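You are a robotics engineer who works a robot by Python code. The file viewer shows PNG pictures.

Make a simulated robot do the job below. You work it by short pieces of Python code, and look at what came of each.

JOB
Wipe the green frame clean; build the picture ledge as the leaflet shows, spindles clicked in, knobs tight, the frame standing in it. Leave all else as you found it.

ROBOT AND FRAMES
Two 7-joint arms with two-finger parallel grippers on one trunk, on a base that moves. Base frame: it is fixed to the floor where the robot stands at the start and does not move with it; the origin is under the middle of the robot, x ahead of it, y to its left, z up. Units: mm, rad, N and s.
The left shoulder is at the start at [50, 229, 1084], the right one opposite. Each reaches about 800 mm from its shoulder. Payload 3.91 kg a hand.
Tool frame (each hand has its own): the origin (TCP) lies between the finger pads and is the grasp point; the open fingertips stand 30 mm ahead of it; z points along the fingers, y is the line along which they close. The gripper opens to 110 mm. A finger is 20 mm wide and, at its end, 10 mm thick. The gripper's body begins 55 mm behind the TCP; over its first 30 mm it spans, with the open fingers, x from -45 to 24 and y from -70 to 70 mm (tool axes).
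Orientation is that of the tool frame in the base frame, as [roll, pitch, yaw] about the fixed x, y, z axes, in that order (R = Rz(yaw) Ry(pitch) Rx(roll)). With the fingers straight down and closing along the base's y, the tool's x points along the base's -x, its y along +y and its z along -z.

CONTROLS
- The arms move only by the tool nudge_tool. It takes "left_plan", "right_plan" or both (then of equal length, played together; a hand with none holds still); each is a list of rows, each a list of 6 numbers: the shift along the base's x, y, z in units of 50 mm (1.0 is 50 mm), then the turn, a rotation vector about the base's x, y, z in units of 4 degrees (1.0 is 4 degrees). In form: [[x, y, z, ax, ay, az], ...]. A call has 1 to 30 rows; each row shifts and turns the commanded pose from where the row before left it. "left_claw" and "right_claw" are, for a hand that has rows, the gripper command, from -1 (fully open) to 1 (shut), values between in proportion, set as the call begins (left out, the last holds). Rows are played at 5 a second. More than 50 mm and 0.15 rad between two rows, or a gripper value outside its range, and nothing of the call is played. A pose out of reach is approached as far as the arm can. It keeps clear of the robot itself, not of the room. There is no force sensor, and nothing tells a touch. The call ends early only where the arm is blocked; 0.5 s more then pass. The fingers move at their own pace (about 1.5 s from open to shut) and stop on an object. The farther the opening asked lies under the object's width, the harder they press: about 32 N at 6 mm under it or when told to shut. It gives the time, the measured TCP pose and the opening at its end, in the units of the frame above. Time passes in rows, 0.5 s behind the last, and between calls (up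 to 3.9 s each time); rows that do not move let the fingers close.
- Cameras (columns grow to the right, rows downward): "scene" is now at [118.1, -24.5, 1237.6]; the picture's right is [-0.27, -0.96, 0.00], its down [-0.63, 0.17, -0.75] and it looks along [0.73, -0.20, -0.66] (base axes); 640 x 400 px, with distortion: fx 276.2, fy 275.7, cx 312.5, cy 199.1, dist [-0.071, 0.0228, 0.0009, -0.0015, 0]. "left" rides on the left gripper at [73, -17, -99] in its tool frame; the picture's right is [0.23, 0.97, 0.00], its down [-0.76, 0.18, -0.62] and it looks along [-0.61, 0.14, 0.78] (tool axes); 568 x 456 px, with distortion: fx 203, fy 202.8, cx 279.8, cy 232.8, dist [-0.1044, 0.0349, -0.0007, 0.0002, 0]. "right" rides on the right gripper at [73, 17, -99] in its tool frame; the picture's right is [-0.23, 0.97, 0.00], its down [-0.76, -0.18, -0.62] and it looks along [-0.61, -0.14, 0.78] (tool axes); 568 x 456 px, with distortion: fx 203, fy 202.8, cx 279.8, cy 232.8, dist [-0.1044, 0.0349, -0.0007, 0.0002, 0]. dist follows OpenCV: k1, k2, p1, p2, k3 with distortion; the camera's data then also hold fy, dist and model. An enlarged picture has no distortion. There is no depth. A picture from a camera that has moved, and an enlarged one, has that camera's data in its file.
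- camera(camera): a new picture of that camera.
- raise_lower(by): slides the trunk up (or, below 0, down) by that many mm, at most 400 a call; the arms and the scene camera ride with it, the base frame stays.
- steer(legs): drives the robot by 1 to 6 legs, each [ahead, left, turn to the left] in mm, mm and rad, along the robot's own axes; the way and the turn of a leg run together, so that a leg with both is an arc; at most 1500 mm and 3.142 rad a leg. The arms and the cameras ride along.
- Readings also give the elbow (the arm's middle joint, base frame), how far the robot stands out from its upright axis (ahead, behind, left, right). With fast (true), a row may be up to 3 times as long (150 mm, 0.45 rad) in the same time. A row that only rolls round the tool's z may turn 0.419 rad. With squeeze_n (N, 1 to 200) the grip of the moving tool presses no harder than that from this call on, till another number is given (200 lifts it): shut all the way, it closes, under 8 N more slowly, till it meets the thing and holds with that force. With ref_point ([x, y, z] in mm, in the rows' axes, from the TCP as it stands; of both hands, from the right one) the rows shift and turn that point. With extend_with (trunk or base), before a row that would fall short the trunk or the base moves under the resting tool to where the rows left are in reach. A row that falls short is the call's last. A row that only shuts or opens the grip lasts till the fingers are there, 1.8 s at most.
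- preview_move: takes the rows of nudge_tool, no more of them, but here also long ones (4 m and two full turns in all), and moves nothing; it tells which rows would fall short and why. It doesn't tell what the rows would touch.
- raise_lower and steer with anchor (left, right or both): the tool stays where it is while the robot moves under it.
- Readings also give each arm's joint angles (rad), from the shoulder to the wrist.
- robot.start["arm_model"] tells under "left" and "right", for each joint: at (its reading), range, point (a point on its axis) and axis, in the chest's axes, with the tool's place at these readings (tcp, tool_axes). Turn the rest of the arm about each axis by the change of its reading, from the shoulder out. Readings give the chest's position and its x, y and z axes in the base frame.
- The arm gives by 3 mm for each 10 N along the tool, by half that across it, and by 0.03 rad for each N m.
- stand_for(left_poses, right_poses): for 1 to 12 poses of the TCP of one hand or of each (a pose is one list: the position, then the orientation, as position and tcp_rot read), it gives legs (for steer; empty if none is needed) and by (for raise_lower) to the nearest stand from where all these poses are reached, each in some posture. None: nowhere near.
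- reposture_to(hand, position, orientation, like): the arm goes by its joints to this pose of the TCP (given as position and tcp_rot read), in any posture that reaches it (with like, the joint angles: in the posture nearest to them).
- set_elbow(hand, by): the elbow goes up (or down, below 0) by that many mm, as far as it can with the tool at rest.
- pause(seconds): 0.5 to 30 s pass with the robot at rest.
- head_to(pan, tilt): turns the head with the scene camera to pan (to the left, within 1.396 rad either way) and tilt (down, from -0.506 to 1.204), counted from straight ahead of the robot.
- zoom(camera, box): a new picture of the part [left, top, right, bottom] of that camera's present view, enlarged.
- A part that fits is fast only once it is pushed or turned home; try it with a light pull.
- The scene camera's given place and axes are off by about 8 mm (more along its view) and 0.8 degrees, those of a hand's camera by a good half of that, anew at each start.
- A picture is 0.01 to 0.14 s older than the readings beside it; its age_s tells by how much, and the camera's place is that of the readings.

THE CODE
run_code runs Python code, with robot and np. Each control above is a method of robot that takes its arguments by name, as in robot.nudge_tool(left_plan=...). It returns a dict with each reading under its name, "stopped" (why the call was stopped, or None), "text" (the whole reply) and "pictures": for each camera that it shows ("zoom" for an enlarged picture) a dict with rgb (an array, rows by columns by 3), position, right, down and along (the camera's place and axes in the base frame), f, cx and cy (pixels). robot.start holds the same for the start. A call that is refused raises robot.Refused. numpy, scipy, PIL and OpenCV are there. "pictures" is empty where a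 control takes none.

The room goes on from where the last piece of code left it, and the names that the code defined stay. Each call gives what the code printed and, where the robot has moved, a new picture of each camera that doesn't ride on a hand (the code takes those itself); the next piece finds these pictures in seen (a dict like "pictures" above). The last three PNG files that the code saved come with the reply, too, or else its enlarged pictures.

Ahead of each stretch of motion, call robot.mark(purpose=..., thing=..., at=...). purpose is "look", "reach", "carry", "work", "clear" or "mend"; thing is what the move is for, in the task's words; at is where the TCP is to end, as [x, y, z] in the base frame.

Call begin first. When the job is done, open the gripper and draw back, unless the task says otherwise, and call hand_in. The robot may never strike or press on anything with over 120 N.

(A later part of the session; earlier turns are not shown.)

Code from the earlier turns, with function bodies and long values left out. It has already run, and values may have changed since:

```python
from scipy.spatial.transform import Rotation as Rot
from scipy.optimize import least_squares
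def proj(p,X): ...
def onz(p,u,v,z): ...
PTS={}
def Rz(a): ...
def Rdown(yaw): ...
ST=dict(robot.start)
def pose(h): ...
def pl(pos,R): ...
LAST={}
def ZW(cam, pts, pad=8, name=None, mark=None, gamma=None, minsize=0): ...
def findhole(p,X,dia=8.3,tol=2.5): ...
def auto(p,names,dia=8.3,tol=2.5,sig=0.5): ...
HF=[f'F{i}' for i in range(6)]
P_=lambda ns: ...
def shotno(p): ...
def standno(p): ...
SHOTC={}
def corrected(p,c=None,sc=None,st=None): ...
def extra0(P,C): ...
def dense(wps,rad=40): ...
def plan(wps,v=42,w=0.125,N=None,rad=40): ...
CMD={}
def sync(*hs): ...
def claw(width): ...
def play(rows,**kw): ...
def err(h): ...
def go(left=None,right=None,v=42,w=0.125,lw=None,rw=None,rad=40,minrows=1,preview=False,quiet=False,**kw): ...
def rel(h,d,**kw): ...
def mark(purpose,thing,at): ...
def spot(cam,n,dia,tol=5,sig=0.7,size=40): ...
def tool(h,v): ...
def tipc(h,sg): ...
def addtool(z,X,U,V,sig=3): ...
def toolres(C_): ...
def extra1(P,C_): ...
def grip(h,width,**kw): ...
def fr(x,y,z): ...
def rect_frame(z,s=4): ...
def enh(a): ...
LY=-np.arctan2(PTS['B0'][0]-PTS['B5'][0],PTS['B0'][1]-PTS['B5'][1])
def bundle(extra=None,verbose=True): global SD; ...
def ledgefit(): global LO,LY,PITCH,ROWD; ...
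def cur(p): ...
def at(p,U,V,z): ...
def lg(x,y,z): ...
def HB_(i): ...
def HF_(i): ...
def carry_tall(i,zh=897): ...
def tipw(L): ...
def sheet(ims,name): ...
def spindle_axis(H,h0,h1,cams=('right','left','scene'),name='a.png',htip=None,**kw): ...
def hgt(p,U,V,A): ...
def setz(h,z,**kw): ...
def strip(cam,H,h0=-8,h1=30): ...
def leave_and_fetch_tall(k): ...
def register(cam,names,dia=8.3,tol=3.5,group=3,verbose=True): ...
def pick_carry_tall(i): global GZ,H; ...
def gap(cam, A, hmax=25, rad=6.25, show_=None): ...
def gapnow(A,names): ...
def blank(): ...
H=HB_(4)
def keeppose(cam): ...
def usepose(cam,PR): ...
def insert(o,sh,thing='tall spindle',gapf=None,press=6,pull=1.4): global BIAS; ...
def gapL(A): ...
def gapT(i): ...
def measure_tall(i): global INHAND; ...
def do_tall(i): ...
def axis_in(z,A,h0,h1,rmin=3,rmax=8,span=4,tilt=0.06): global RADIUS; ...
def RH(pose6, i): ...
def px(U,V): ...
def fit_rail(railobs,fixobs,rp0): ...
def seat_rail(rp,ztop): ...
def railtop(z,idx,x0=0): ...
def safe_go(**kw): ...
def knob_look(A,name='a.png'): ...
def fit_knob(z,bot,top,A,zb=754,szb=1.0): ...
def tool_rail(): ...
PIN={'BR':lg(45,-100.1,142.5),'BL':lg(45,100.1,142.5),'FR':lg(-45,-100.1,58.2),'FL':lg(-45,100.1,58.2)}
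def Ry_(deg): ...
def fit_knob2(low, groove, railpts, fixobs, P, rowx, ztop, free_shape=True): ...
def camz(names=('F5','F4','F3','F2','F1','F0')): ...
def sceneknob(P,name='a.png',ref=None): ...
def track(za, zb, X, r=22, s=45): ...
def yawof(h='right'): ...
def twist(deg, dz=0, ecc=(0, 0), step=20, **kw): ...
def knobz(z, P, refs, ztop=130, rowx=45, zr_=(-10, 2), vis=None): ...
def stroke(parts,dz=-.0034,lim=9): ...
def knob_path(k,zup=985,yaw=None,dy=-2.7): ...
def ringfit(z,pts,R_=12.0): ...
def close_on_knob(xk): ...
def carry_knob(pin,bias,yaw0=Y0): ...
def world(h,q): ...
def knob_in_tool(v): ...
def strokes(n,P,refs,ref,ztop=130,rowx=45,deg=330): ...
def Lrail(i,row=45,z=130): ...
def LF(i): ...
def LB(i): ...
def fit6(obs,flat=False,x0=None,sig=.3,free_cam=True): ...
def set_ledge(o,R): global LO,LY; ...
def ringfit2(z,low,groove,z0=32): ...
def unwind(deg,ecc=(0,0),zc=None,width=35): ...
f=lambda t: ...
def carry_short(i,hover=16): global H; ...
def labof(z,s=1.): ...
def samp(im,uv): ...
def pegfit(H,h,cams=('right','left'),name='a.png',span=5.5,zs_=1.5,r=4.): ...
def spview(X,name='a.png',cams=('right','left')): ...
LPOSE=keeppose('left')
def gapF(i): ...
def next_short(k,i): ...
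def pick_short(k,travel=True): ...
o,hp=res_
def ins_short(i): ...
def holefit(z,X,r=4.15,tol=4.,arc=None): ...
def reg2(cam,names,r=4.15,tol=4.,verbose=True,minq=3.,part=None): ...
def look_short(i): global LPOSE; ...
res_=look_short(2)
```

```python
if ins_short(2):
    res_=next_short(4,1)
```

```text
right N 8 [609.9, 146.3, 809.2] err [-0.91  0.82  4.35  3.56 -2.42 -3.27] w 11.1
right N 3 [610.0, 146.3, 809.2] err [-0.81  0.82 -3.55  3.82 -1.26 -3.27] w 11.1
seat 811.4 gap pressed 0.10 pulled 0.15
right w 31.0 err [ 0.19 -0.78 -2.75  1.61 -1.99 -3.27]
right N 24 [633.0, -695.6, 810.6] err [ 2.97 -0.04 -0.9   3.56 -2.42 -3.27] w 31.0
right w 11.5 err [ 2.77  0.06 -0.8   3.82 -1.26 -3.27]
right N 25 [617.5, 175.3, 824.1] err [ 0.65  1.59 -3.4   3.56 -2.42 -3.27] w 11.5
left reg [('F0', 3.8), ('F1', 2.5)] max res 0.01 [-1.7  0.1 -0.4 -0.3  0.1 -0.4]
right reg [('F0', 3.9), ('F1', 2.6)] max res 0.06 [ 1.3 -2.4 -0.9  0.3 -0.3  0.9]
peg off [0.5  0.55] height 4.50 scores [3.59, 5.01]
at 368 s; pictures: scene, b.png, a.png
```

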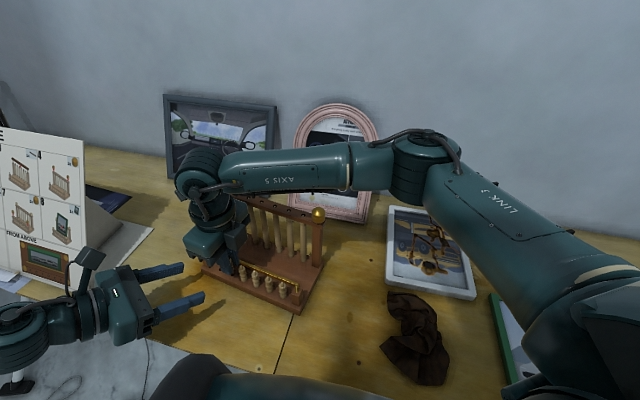

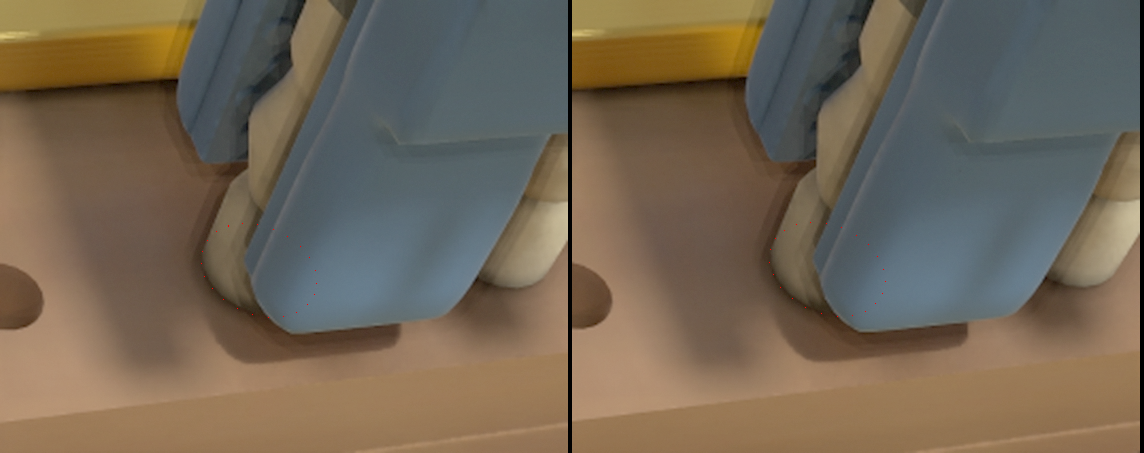

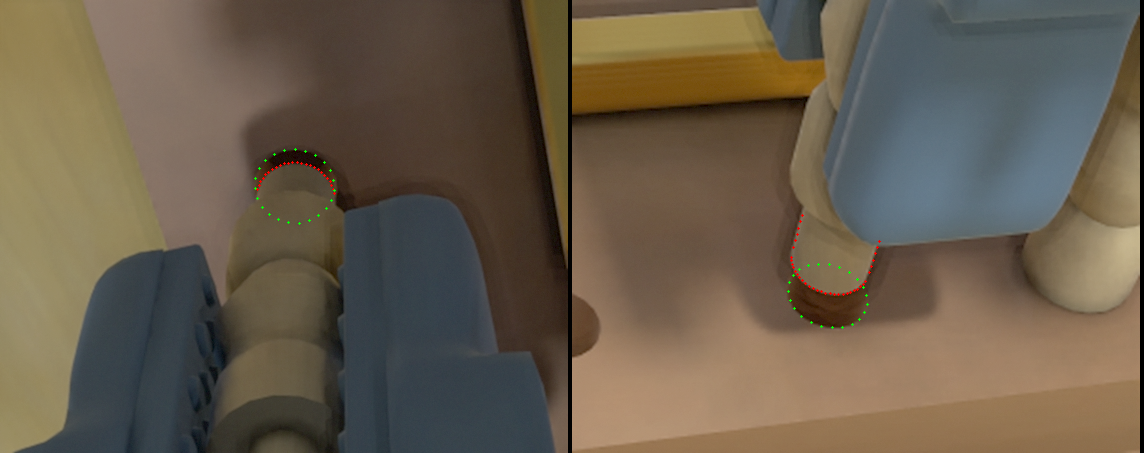

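```python
def ins_short2(i,zgrasp):
    o,hp=res_;sh=.5*(hp+10.6)+.5*16.2;rec=[]
    def g():
        gv=gapF(i);rec.append(ST['right_position'][2]);print('  vision',gv,'z',rec[-1],'grasp',zgrasp)
        return max(0,rec[0]-zgrasp-.9) if len(rec)==1 else rec[1]-rec[0]
    return insert(o,sh,'short spindle',g,press=6.5)
def allgaps(ids):
    usepose('left',LPOSE);print('gaps',{i:round(gap('left',lg(*LF(i)),10)-.4,2) for i in ids})
if ins_short2(1,810.7):
    mark('clear','short spindle',CMD['right'][0]+[0,0,60]);grip('right',31)
    if pick_short(5):
        ZGR=ST['right_position'][2];allgaps(range(1,6))
```

```text
right N 7 [618.1, 174.1, 808.3] err [ 1.75  0.94  2.95  8.01 -5.46 -5.29] w 11.5
  vision 0.7 z 808.3 grasp 810.7
right N 3 [618.1, 174.1, 808.4] err [ 1.75  0.94 -4.85  6.71 -2.08 -1.27] w 11.5
  vision 0.3 z 808.4 grasp 810.7
seat 811.8 gap pressed 0.00 pulled 0.10
right w 31.4 err [ 1.35  0.84 -2.25 -1.75 -3.29 -4.27]
right N 26 [627.3, -734.1, 808.4] err [-0.48 -0.51 -3.1  -0.42  2.75 -2.27] w 31.4
right w 11.6 err [-0.18 -0.31 -2.9  -0.42  2.75 -2.27]
gaps {1: 1.9, 2: 0.6, 3: 0.7, 4: 0.9, 5: 0.95}
at 378 s; pictures: scene, b.png
```

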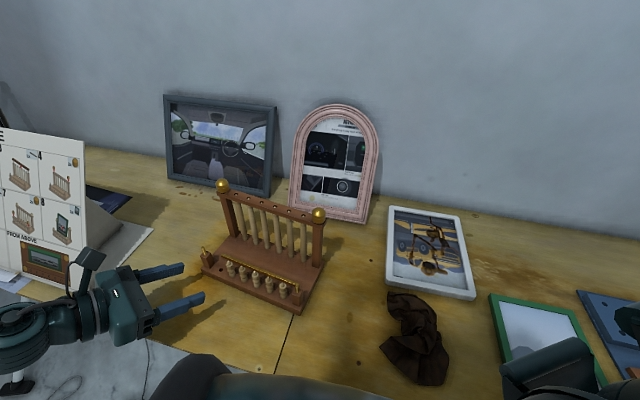

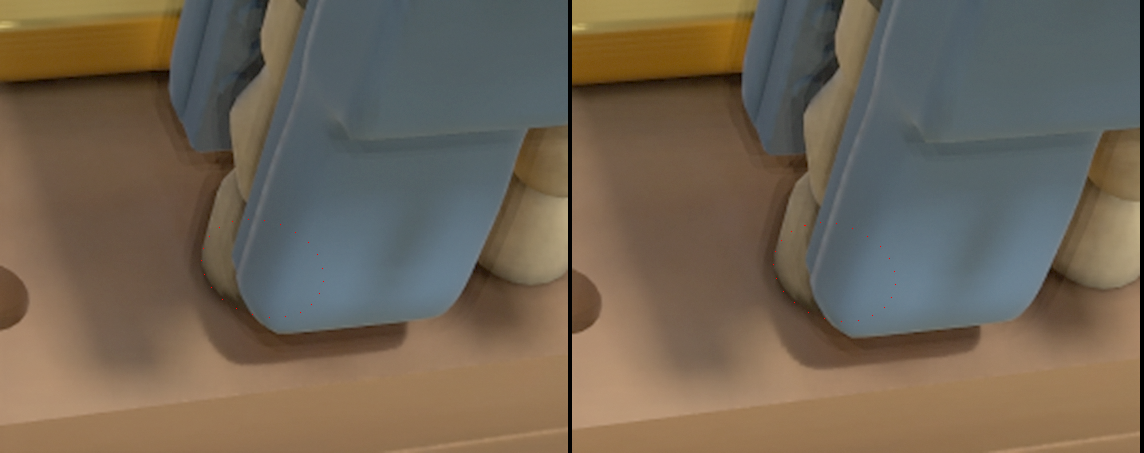

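```python
reg2('left',HF[:1],tol=2.5);print('gaps',{i:round(gap('left',lg(*LF(i)),10)-.4,2) for i in range(1,6)},[gap('left',HB_(i),10) for i in range(6)])
ZW('left',[lg(-45,y,h) for y in(80,-20) for h in (-5,50)],2,'a.png',gamma=.7)
ZW('left',[lg(-45,y,h) for y in(54,4) for h in (-6,14)],1,'b.png',gamma=.7)
ZW('scene',[lg(-45,y,h) for y in(85,-85) for h in (-5,50)],2,'c.png',gamma=.7);
```

```text
left reg [('F0', 4.1)] max res 0.00 [-1.9  0.5 -0.7 -0.  -0.9 -0. ]
gaps {1: 0.35, 2: 0.6, 3: 0.65, 4: 0.7, 5: 0.9} [0.45, 0.6, 0.75, 0.7, 0.95, 1.0]
at 378 s; pictures: a.png, b.png, c.png
```

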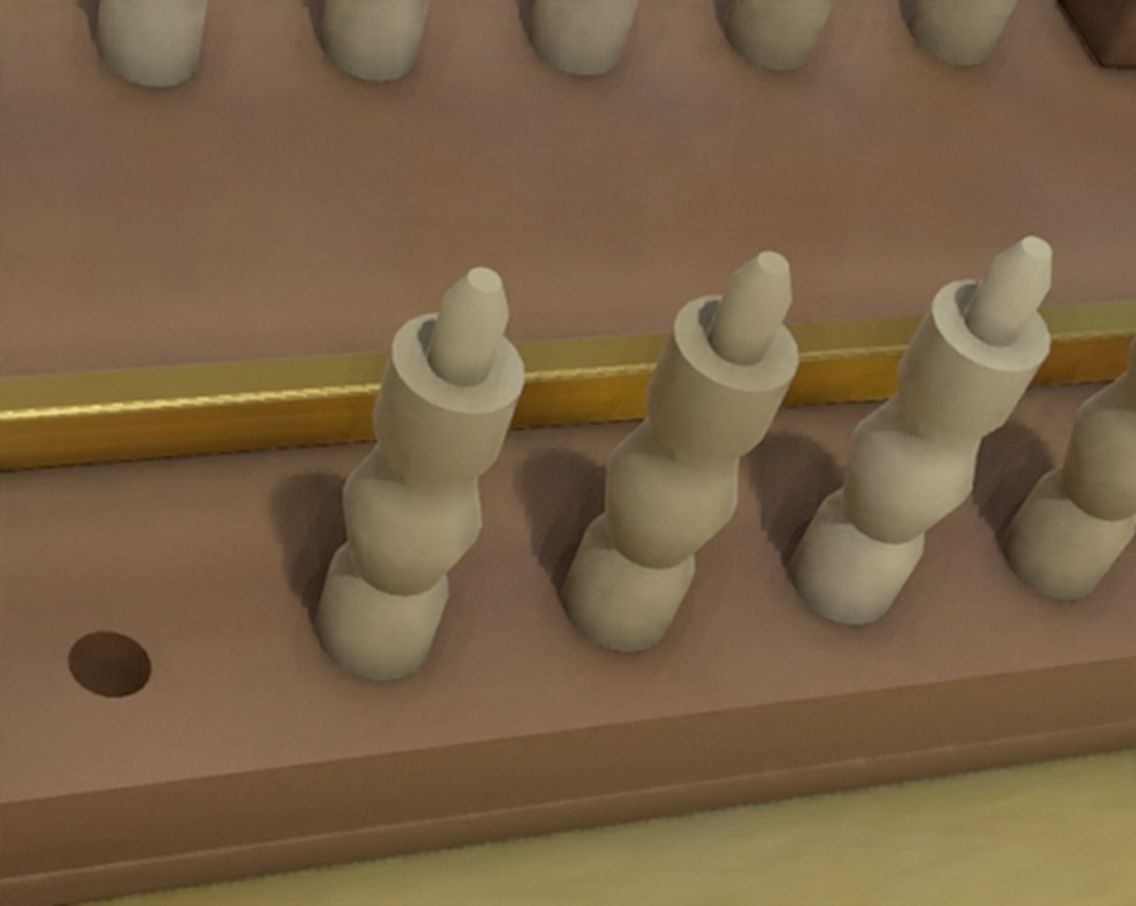

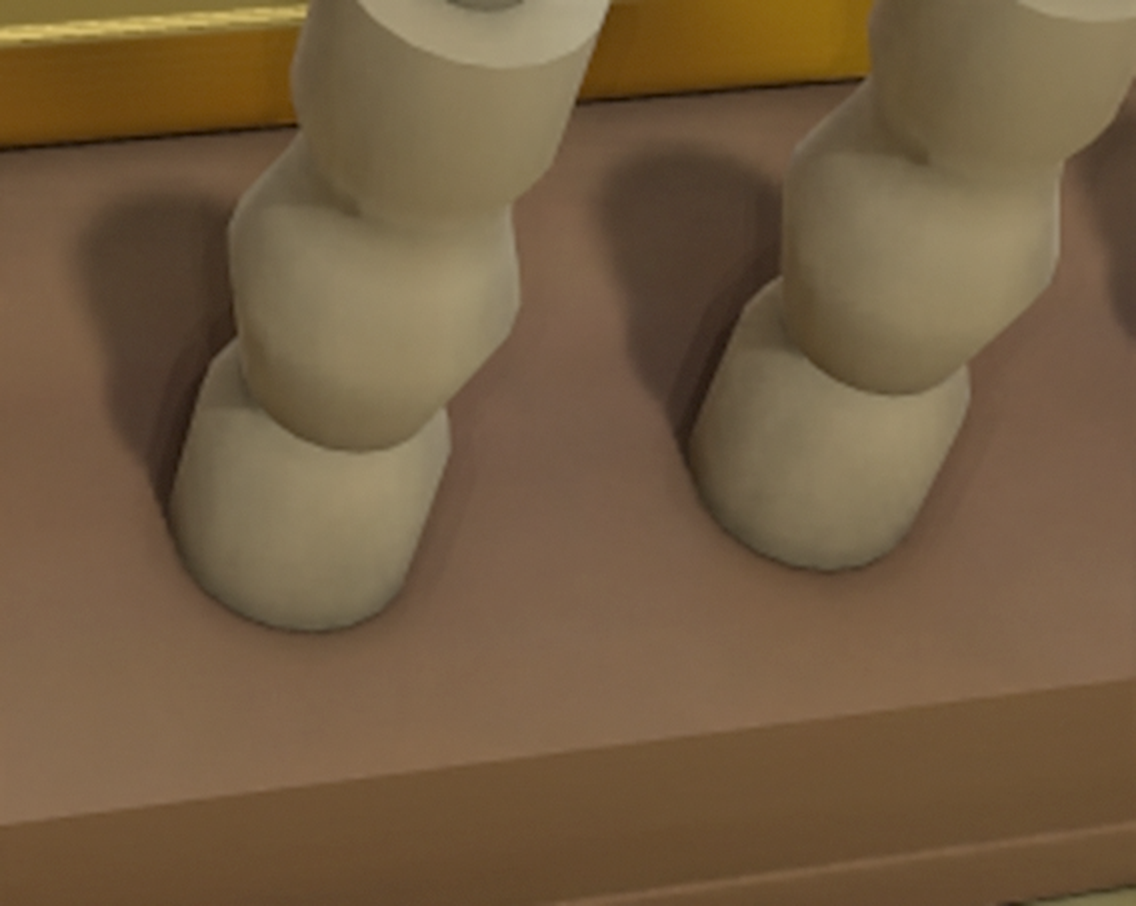

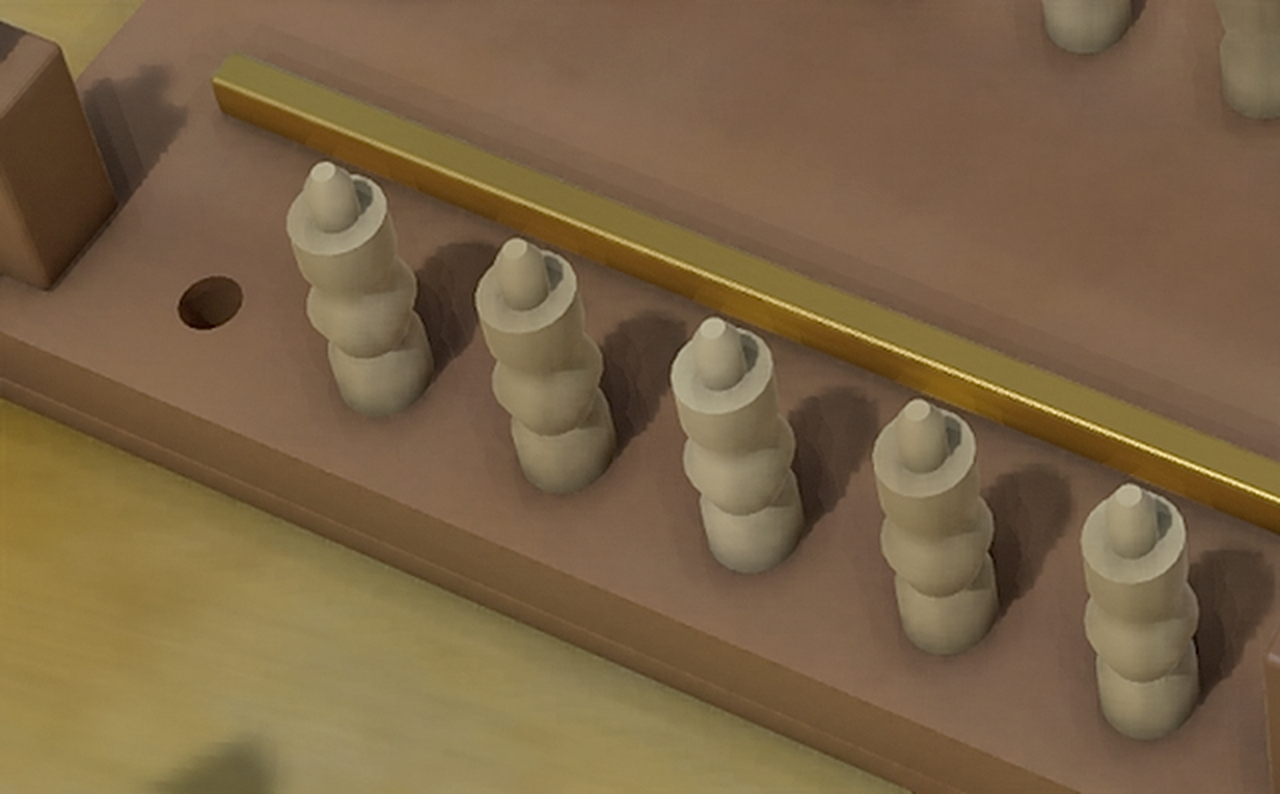

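```python
def tipfit(cam,X,r=1.5,tol=2.5):
    z=ZW(cam,[X+[a,b,0] for a in(-9,9) for b in(-9,9)],1,minsize=30);q=corrected(z);uv=proj(q,X)[0];s=z['f']/((X-q['position'])@q['along'])
    L=labof(z,.7)[...,0];th=np.linspace(0,2*np.pi,24,endpoint=False);ring=lambda r_:proj(q,X+np.c_[np.cos(th),np.sin(th),0*th]*r_)
    ri,ro=ring(r-.35),ring(r+.35);c=np.zeros(2)
    for span,st in ((tol*s,.15*s),(.25*s,.025*s)):
        g=np.arange(-span,span+1e-6,st);D=c+np.stack(np.meshgrid(g,g),-1).reshape(-1,2)
        e=samp(L,ri[None]+D[:,None])-samp(L,ro[None]+D[:,None]);e=np.sign(e)*np.sqrt(np.abs(e));sc=e.mean(1)+e.min(1)*.5;k=sc.argmax();c=D[k]
    return z,uv+c,sc[k]
def tipheights(ids,cam='scene'):
    out=[]
    for i in ids:
        z,uv,s_=tipfit(cam,lg(*LF(i))+[0,0,45.5]);out.append((round(float(hgt(z,2*uv[0]+.5,2*uv[1]+.5,lg(*LF(i)))),2),round(float(s_),1)))
    return out
reg2('scene',['F0'],tol=5)
print(tipheights(range(1,6)),tipheights(range(1,6),'left'))
```

```text
scene reg [('F0', 3.7)] max res 0.00 [-0.4 -0.7  0.   0.6 -0.3  0.3]
[(45.59, 5.6), (45.79, 5.5), (46.12, 5.7), (46.48, 5.6), (46.99, 5.8)] [(45.55, 5.5), (45.65, 5.0), (45.68, 5.6), (45.68, 5.3), (45.71, 5.5)]
at 378 s; pictures: 947_zoom.png, 948_zoom.png, 949_zoom.png
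```

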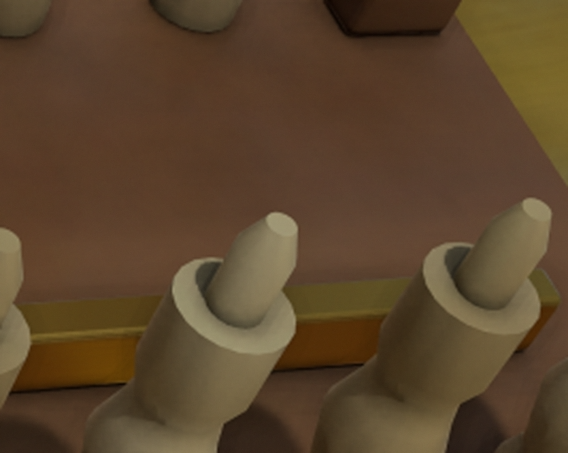

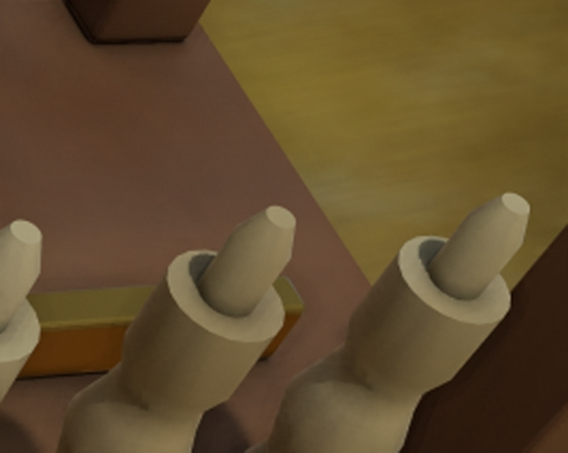

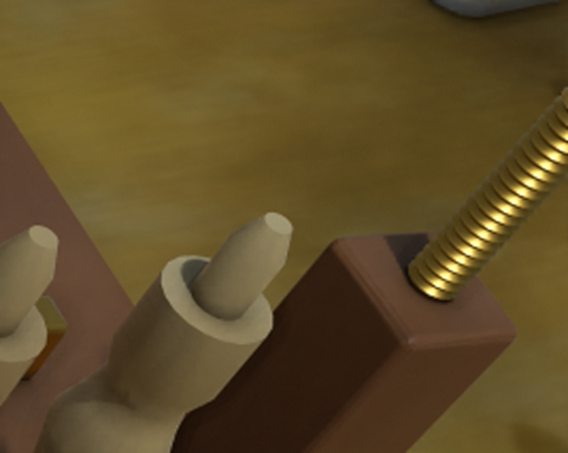

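```python
LPOSE=keeppose('left')
if carry_short(0): res_=look_short(0)
```

```text
right N 27 [623.4, 201.4, 824.6] err [ 0.73  0.07 -2.9  -0.42  2.75 -2.27] w 11.6
left reg [('F0', 2.4)] max res 0.00 [-1.8  0.4 -0.7 -0.  -0.8 -0.1]
right reg [('F0', 2.5)] max res 0.00 [ 0.1 -3.6 -0.3  0.4  0.   0. ]
peg off [0.9 1.7] height 7.00 scores [3.88, 4.51]
at 384 s; pictures: scene, a.png
```

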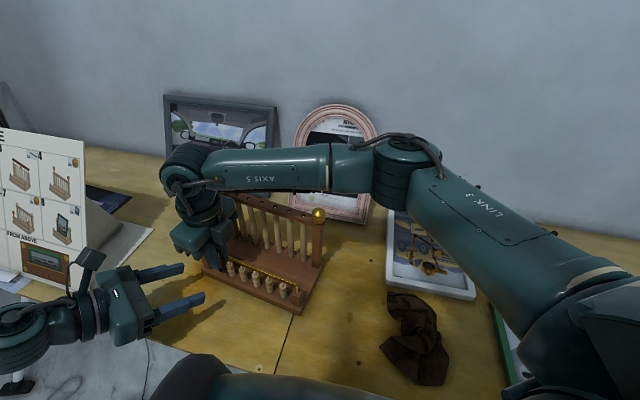

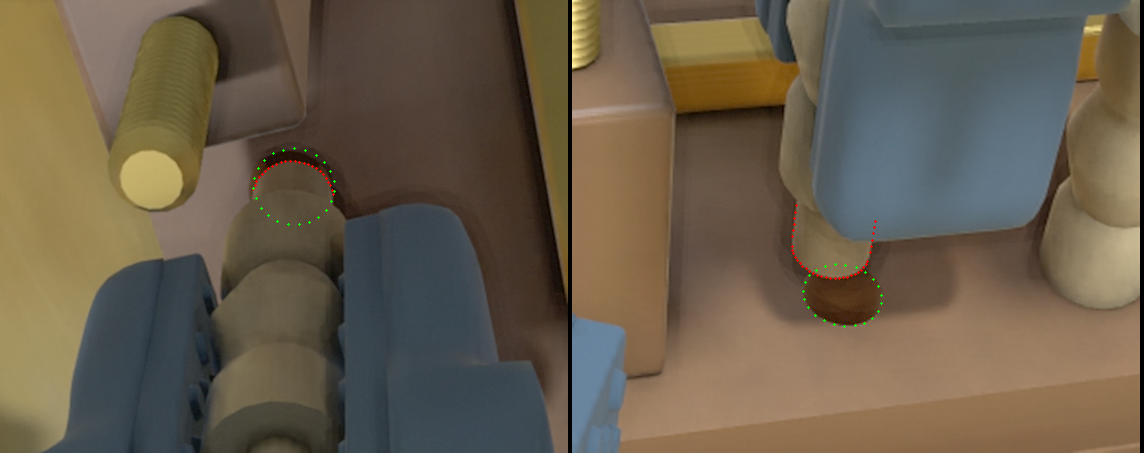

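```python
ok=ins_short2(0,ZGR);print(ok)
print(P_(['RA%d'%i for i in range(8)]))
```

```text
right N 8 [622.3, 200.2, 807.2] err [ 0.53  0.57  3.1   1.1   0.36 -2.27] w 11.6
  vision -0.5 z 807.2 grasp 808.6
right N 3 [622.4, 200.3, 807.2] err [ 0.63  0.67 -4.8  -2.16  4.15 -2.28] w 11.6
  vision 0.8 z 807.2 grasp 808.6
seat 810.6 gap pressed 0.00 pulled 0.00
True
[[ 575.6  -532.45  763.05]
 [ 578.02 -560.95  763.06]
 [ 580.39 -589.5   763.04]
 [ 582.73 -617.95  763.14]
 [ 585.16 -646.49  763.09]
 [ 587.45 -674.88  763.15]
 [ 589.81 -703.37  763.2 ]
 [ 592.25 -732.04  763.06]]
at 387 s; pictures: scene, b.png
```

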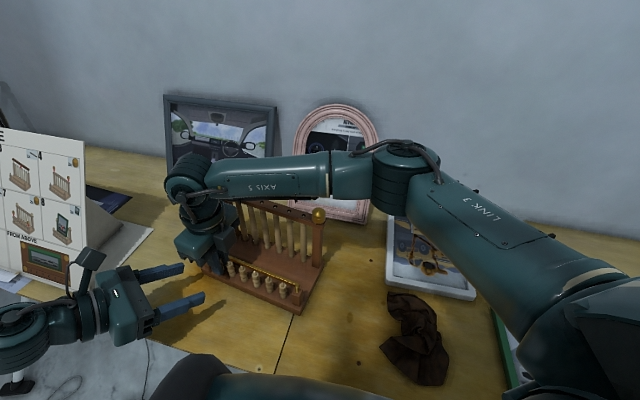

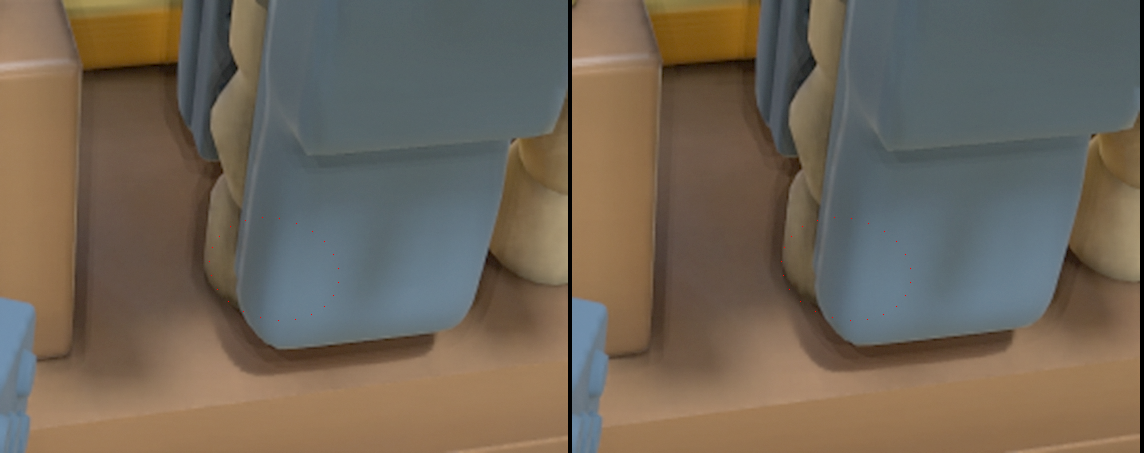

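```python
mark('clear','short spindle',CMD['right'][0]+[0,0,60]);grip('right',29)
RAc=P_(['RA%d'%i for i in range(8)]).mean(0);dA=PTS['RA0']-PTS['RA7'];yA=-np.arctan2(dA[0],dA[1]);print(RAc,np.degrees(yA))
RR=Rdown(-np.pi/2+yA);g=np.r_[RAc[:2]+[-1.6,-1.5],812];p=CMD['right'][0]
mark('reach','front rail',[g[0],g[1],788])
safe_go(right=[([p[0],p[1],875],None,18),([650,-130,885],None,60),([650,-440,880],Ry_(-92),70),(g+[0,0,38],RR,16),(g,RR)],v=44)
z=ZW('right',[RAc+[dx,dy,h] for dx in(-45,45) for dy in(-20,110) for h in(-10,10)],3,'a.png',mark=P_(['RA%d'%i for i in range(8)]),gamma=.7)
allgaps(range(6));print(tipheights(range(6),'left'))
```

```text
right w 29.3 err [ 1.63 -1.13 -1.6   1.54  2.32 -4.27]
[ 583.93 -632.2   763.1 ] 4.769475429777377
right N 24 [583.7, -633.9, 809.4] err [ 1.37 -0.2  -2.6   0.13 -1.59  0.96] w 29.3
gaps {0: 0.9, 1: 1.15, 2: 1.35, 3: 1.3, 4: 1.65, 5: 1.5}
[(45.98, 5.1), (46.15, 5.3), (46.2, 5.0), (46.21, 5.5), (46.2, 5.3), (46.16, 5.5)]
at 393 s; pictures: scene, a.png
```

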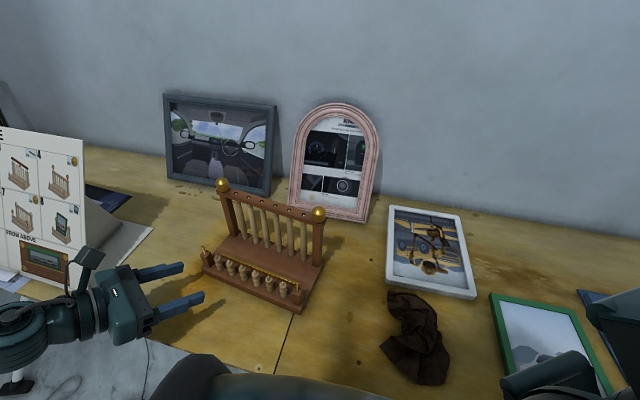

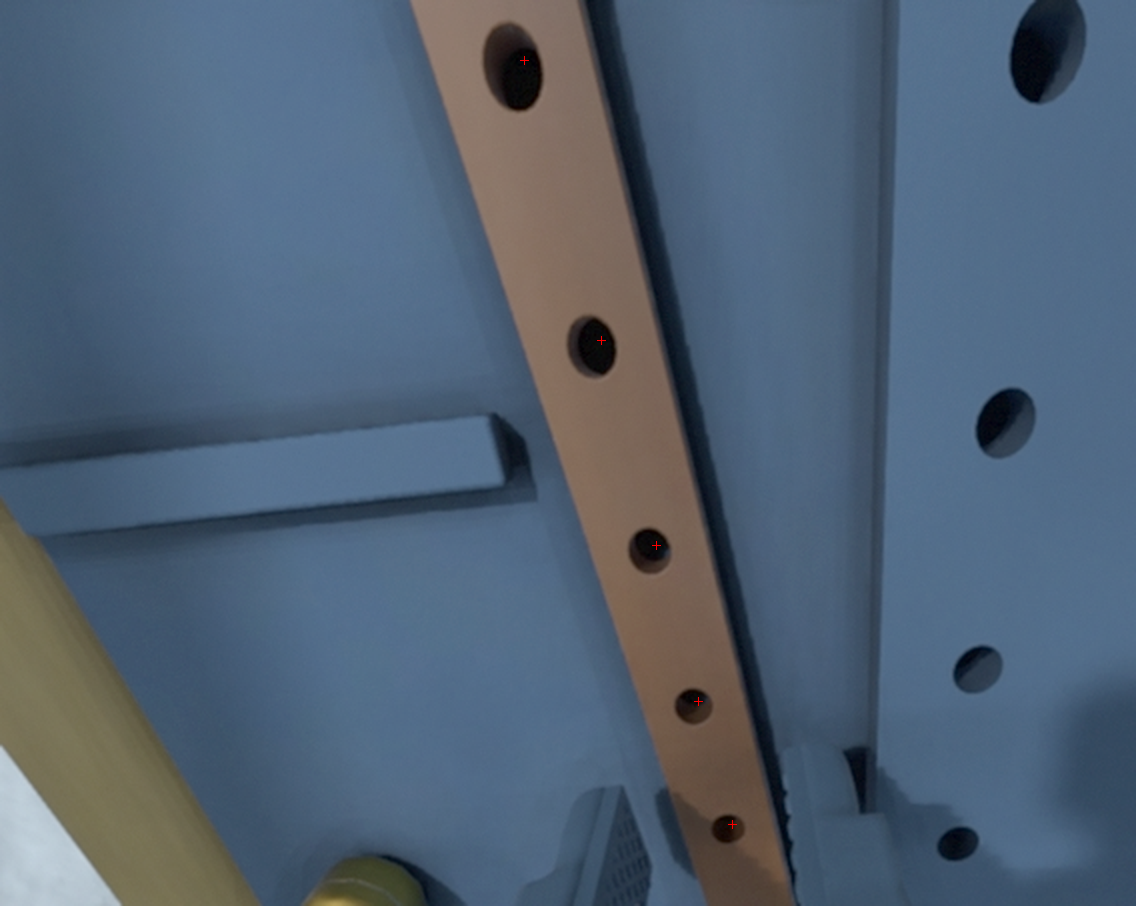

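```python
ob=reg2('right',['RA0','RA1','RA2','RA3','RA4'],r=3.75,tol=3,minq=2)
X=np.array([onz(cur(z_),*uv,763.1) for z_,n,uv,_ in ob]);print(X-P_([o_[1] for o_ in ob]))
def tool_true(h):
    cp,cR=keeppose(h);q=cur(LAST[h]);p,R=pose(h);Rc=np.c_[q['right'],q['down'],q['along']]
    M=cR@Rc.T;return cp+M@(p-q['position']),M@R
pt,Rt=tool_true('right');print(pt,pt-RAc,np.degrees(Rot.from_matrix(Rt@RR.T).as_rotvec()))
obs=[]
reg2('scene',['RB%d'%i for i in range(1,7)],r=3.75,tol=4,minq=2)
for cam in('scene','left'):
    for i in range(6):
        z_,uv,s_=tipfit(cam,lg(*LF(i))+[0,0,45.6],tol=3);obs.append((z_,LF(i)+[0,0,45.6],2*uv[0]+.5,2*uv[1]+.5))
for i in range(1,7):
    z_=ZW('scene',[lg(*Lrail(i))+[a,b,0] for a in(-11,11) for b in(-11,11)],1,minsize=36);f_=holefit(z_,lg(*Lrail(i)),3.75,3)
    obs.append((z_,Lrail(i),2*f_[0][0]+.5,2*f_[0][1]+.5))
o6,R6=fit6(obs,flat=True,sig=.15)
```

```text
right reg [('RA0', 5.1), ('RA1', 4.6), ('RA2', 4.5), ('RA3', 3.9), ('RA4', 2.8)] max res 0.04 [ 1.  -1.2  0.2  0.3 -1.3  3.3]
[[-1.54 -0.57  0.05]
 [-1.43 -0.75  0.04]
 [-1.31 -0.9   0.06]
 [-1.19 -1.13 -0.04]
 [-1.04 -1.31  0.01]]
[ 584.68 -633.18  808.43] [ 0.76 -0.97 45.33] [ 0.01 -0.15 -0.14]
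scene reg [('RB1', 3.1), ('RB2', 3.5), ('RB3', 3.4), ('RB4', 3.6), ('RB5', 3.6), ('RB6', 3.1)] max res 0.05 [-1.1  0.9  0.6 -0.3  0.2  4.9]
d [ 6.6  4.6 -0. ] rot deg [ 0.   -0.   -7.87] res [-0.1 -2.6 -0.2 -1.9 -0.5 -0.9  0.  -0.9  0.8 -0.2  1.7  0.7  0.5  0.  -0.3 -0.1 -0.6 -0.3 -0.1  0.1  0.1  0.1  0.3  0.3 -1.9  0.7 -1.3  0.5 -0.7
  0.8  0.1  0.4  0.9  0.5  1.9  0.5]
at 393 s; pictures: 1015_zoom.png, 1016_zoom.png, 1017_zoom.png
```

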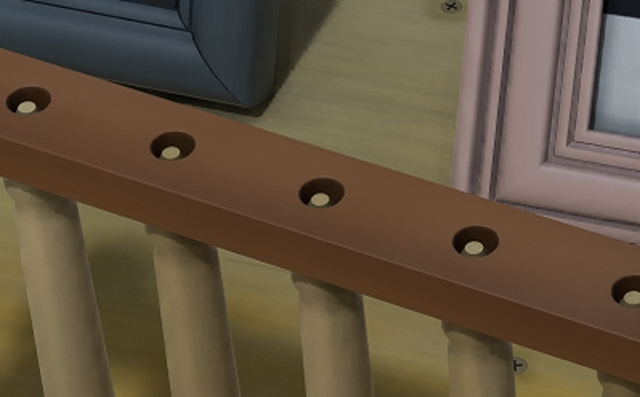

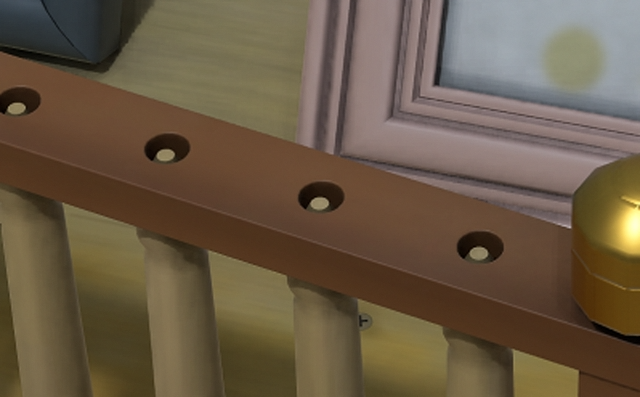

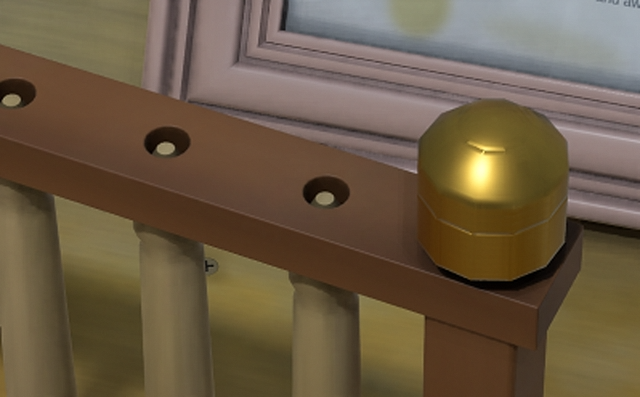

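```python
set_ledge(o6,R6);RS=Rdown(-np.pi/2+LY);LPOSE=keeppose('left')
g=CMD['right'][0]+[-.76,.97,0];g[2]=789
go(right=[(np.r_[g[:2],808],None,2),(g,None)],v=10);grip('right',0)
if 17<ST['right_width']<21:
    c=lg(-45,0,0);t=np.r_[c[:2]+[-1.6,-4.0],866.5]
    mark('carry','front rail',t);y0=yawof();ys=np.degrees(-np.pi/2+LY);f=lambda u:Ry_(y0+u*(ys-y0))
    safe_go(right=[([g[0],g[1],885],None,30),([655,-420,895],f(.3),60),([645,-250,900],f(.7),40),([585,-60,900],f(1),40),([t[0],t[1],900],f(1),18),(t,f(1))],v=40)
    ZW('scene',[lg(x,y,h) for x in(-60,-30) for y in(-115,115) for h in(20,85)],3,'a.png',gamma=.7)
    ZW('left',[lg(x,y,h) for x in(-60,-30) for y in(-115,115) for h in(20,85)],3,'b.png',gamma=.7)
    ZW('right',[lg(x,y,h) for x in(-65,-25) for y in(-10,115) for h in(36,75)],3,'c.png',gamma=.7)
```

```text
ledge [651.9  126.54 767.62] -11.969958934970379
right N 5 [582.5, -632.6, 786.1] err [ 0.93  0.13 -2.9   0.13 -1.59 -1.04] w 29.3
right w 19.1 err [ 1.03  0.13 -2.8  -1.86 -1.75 -1.04]
right N 25 [606.6, 130.8, 864.3] err [ 0.32 -1.08 -2.2   3.68  2.9   2.12] w 19.0
at 400 s; pictures: scene, a.png, b.png, c.png
```

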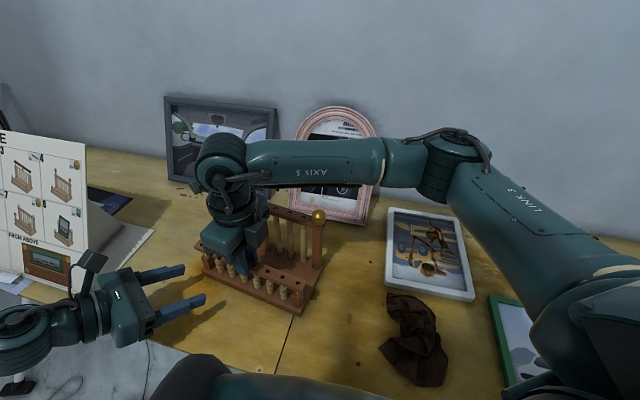

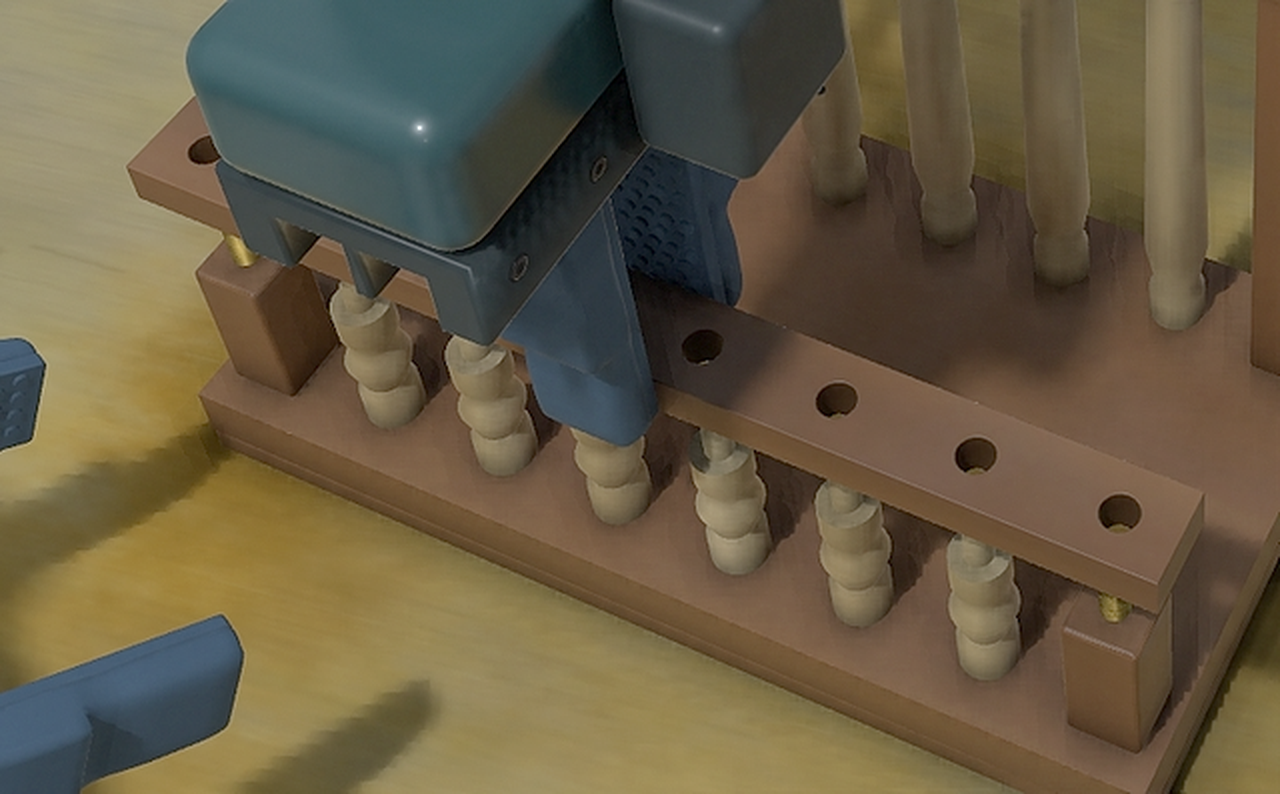

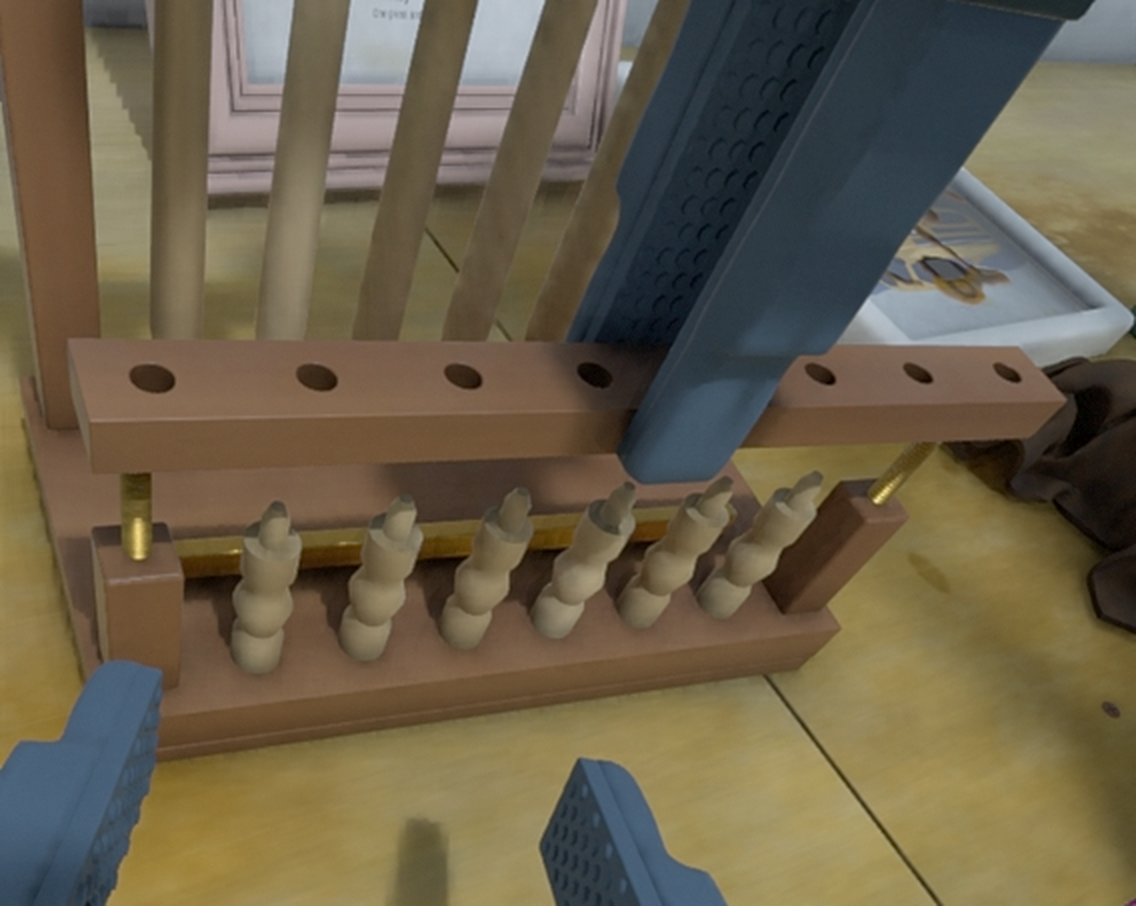

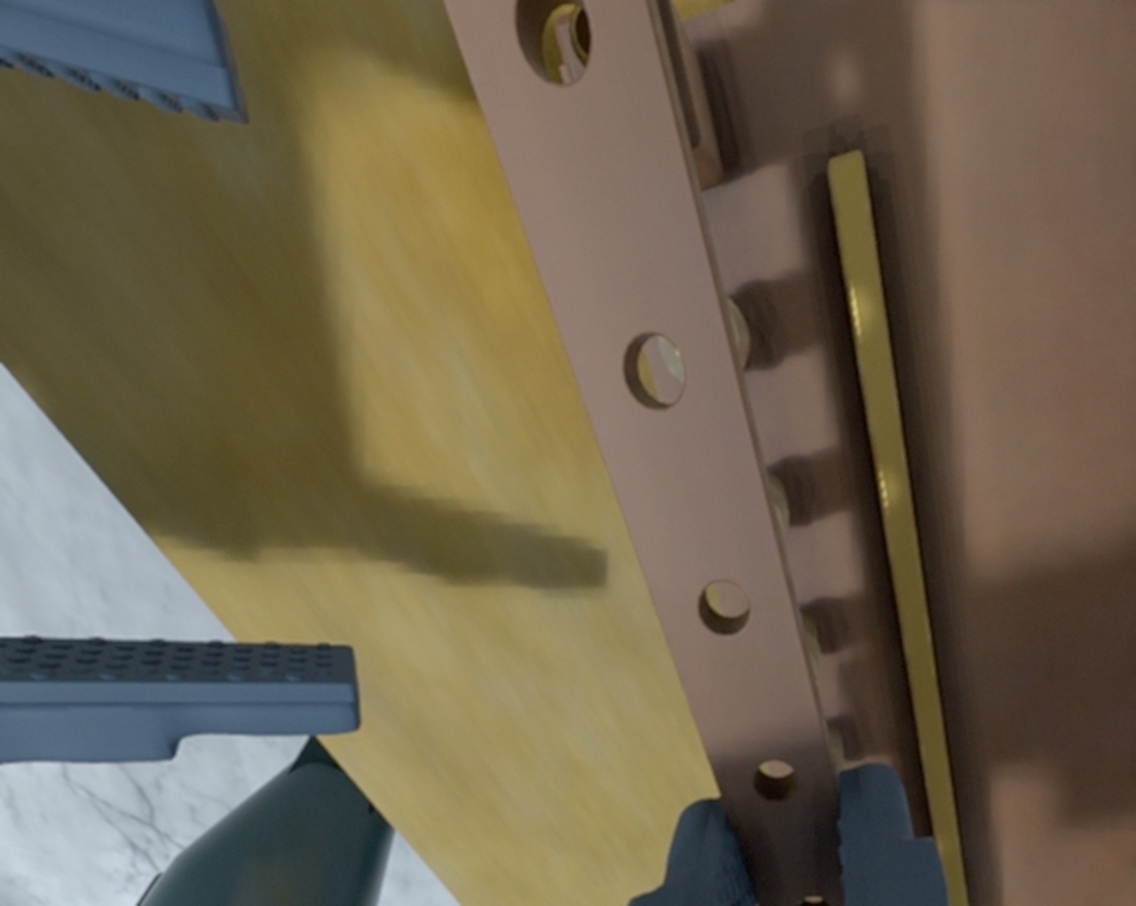

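```python
def arcfit(z,X,r,arc=1.2,tol=2.):
    q=corrected(z);uv=proj(q,X)[0];s=z['f']/((X-q['position'])@q['along']);lab=labof(z);L=lab[...,0]+.7*lab[...,2]-lab[...,1];d=q['position']-X
    th=np.arctan2(d[1],d[0])+np.linspace(-arc,arc,30);ring=lambda r_:proj(q,X+np.c_[np.cos(th),np.sin(th),0*th]*r_)
    ri,ro=ring(r-.25),ring(r+.25);c=np.zeros(2)
    for span,st in ((tol*s,.15*s),(.25*s,.025*s)):
        g=np.arange(-span,span+1e-6,st);D=c+np.stack(np.meshgrid(g,g),-1).reshape(-1,2)
        e=samp(L,ri[None]+D[:,None])-samp(L,ro[None]+D[:,None]);e=np.sign(e)*np.sqrt(np.abs(e));sc=e.mean(1);k=sc.argmax();c=D[k]
    return uv+c,float(sc[k]),float(np.percentile(e[k],15))
def zat(cam,X,h=11): return ZW(cam,[X+[a,b,0] for a in(-h,h) for b in(-h,h)],1,minsize=36)
ROWX=-45;rp0=np.array([0,0,73.5,0,0,0.])
usepose('left',LPOSE);reg2('scene',['RB%d'%i for i in range(3,7)],r=3.75,tol=4,minq=2)
def railmeasure(rp0,tol=4):
    fix=[];ro=[]
    for i in range(6):
        X=lg(*LF(i))+[0,0,45.6];z_,uv,s_=tipfit('left',X)
        if s_>2.5: fix.append((z_,X,uv,.12))
        for cam in('left','scene'):
            X=lg(*LF(i));z_=zat(cam,X);uv,s_,m=arcfit(z_,X,5.9,1.4)
            if m>1.5: fix.append((z_,X,uv,.15))
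    for i in range(3,7):
        X=PTS['RB%d'%i];z_=zat('scene',X);f_=holefit(z_,X,3.75,2)
        if f_ and f_[2]>2.3: fix.append((z_,X,f_[0],.25))
    for cam,ids in (('left',(0,1,2,3,5,6,7)),('scene',(4,5,6,7))):
        for i in ids:
            X=RH(rp0,i);z_=zat(cam,X);f_=holefit(z_,X,3.75,tol)
            if f_ and f_[2]>1.8: ro.append((z_,i,f_[0],.1))
    print([(o[0]['cam'][0],o[1]) for o in ro],len(fix));return fit_rail(ro,fix,rp0)
rp=railmeasure(rp0)
ZW('left',[lg(x,y,h) for x in(-60,-30) for y in(-115,115) for h in(20,85)],3,'b.png',gamma=.7,mark=[RH(rp,i) for i in range(8)]+[PIN['FL'],PIN['FR']]+[lg(*LF(i))+[0,0,45.6] for i in range(6)]);
```

```text
scene reg [('RB4', 3.4), ('RB5', 3.5), ('RB6', 3.5)] max res 0.02 [-0.4  0.8 -0.5 -0.7 -0.6 -0.1]
[('l', 0), ('l', 1), ('l', 2), ('l', 3), ('l', 5), ('l', 6), ('l', 7), ('s', 5), ('s', 6), ('s', 7)] 15
rail [-1.58 -2.88 73.29  2.27 -0.   -2.92] sd [0.2  0.11 0.2  1.84 1.   2.03]
[ 0.2 -0.1  0.  -0.1 -0.1  0.   0.5  0.6 -0.7 -0.1 -0.1 -0.1  0.5  0.3 -0.7 -1.3 -0.2 -0.3  1.   0.6 -0.4 -0.1  0.1 -0.6 -0.4 -0.  -0.3 -1.1 -0.2
 -0.1  0.3 -0.2  0.4 -0.2  0.1  0.1 -0.2 -0.1  0.7  0.3  0.5 -0.1  0.5  1.3 -1.4  0.8 -0.9  0.8 -0.4  0.9]
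at 400 s; pictures: b.png
```

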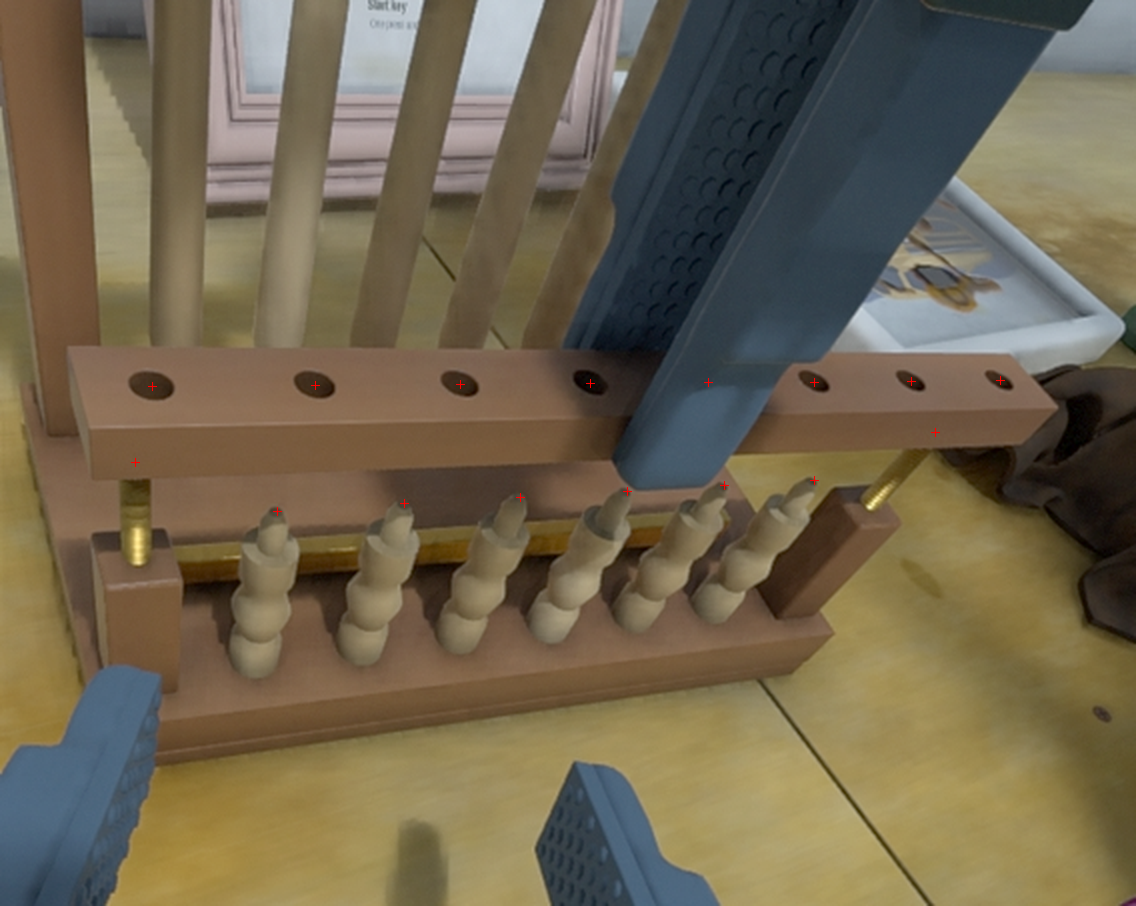

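```python
p0=CMD['right'][0]+Rz(LY)@np.array([-rp[0],-rp[1],0]);R=Rz(-rp[5])@CMD['right'][1];seat=p0[2]-(rp[2]-46)
mark('work','front rail (set it on)',[p0[0],p0[1],seat])
go(right=[(p0+[0,0,-1],R,1),(p0+[0,0,-11],R)],v=4)
if err('right')[2]<0.5:
    go(right=[([p0[0],p0[1],seat-4],R)],v=5)
usepose('left',LPOSE)
ZW('scene',[lg(x,y,h) for x in(-60,-30) for y in(-115,115) for h in(10,70)],3,'a.png',gamma=.7)
ZW('left',[lg(x,y,h) for x in(-60,-30) for y in(-115,115) for h in(10,70)],3,'b.png',gamma=.7);print(seat)
```

```text
right N 6 [609.8, 134.0, 852.8] err [ 1.38 -0.37 -2.7   3.67  2.9  -0.79] w 19.0
right N 7 [607.9, 135.5, 837.0] err [-0.52  1.13  1.79 -0.33 -1.56 -2.8 ] w 19.0
839.2056045693902
at 403 s; pictures: scene, a.png, b.png
```

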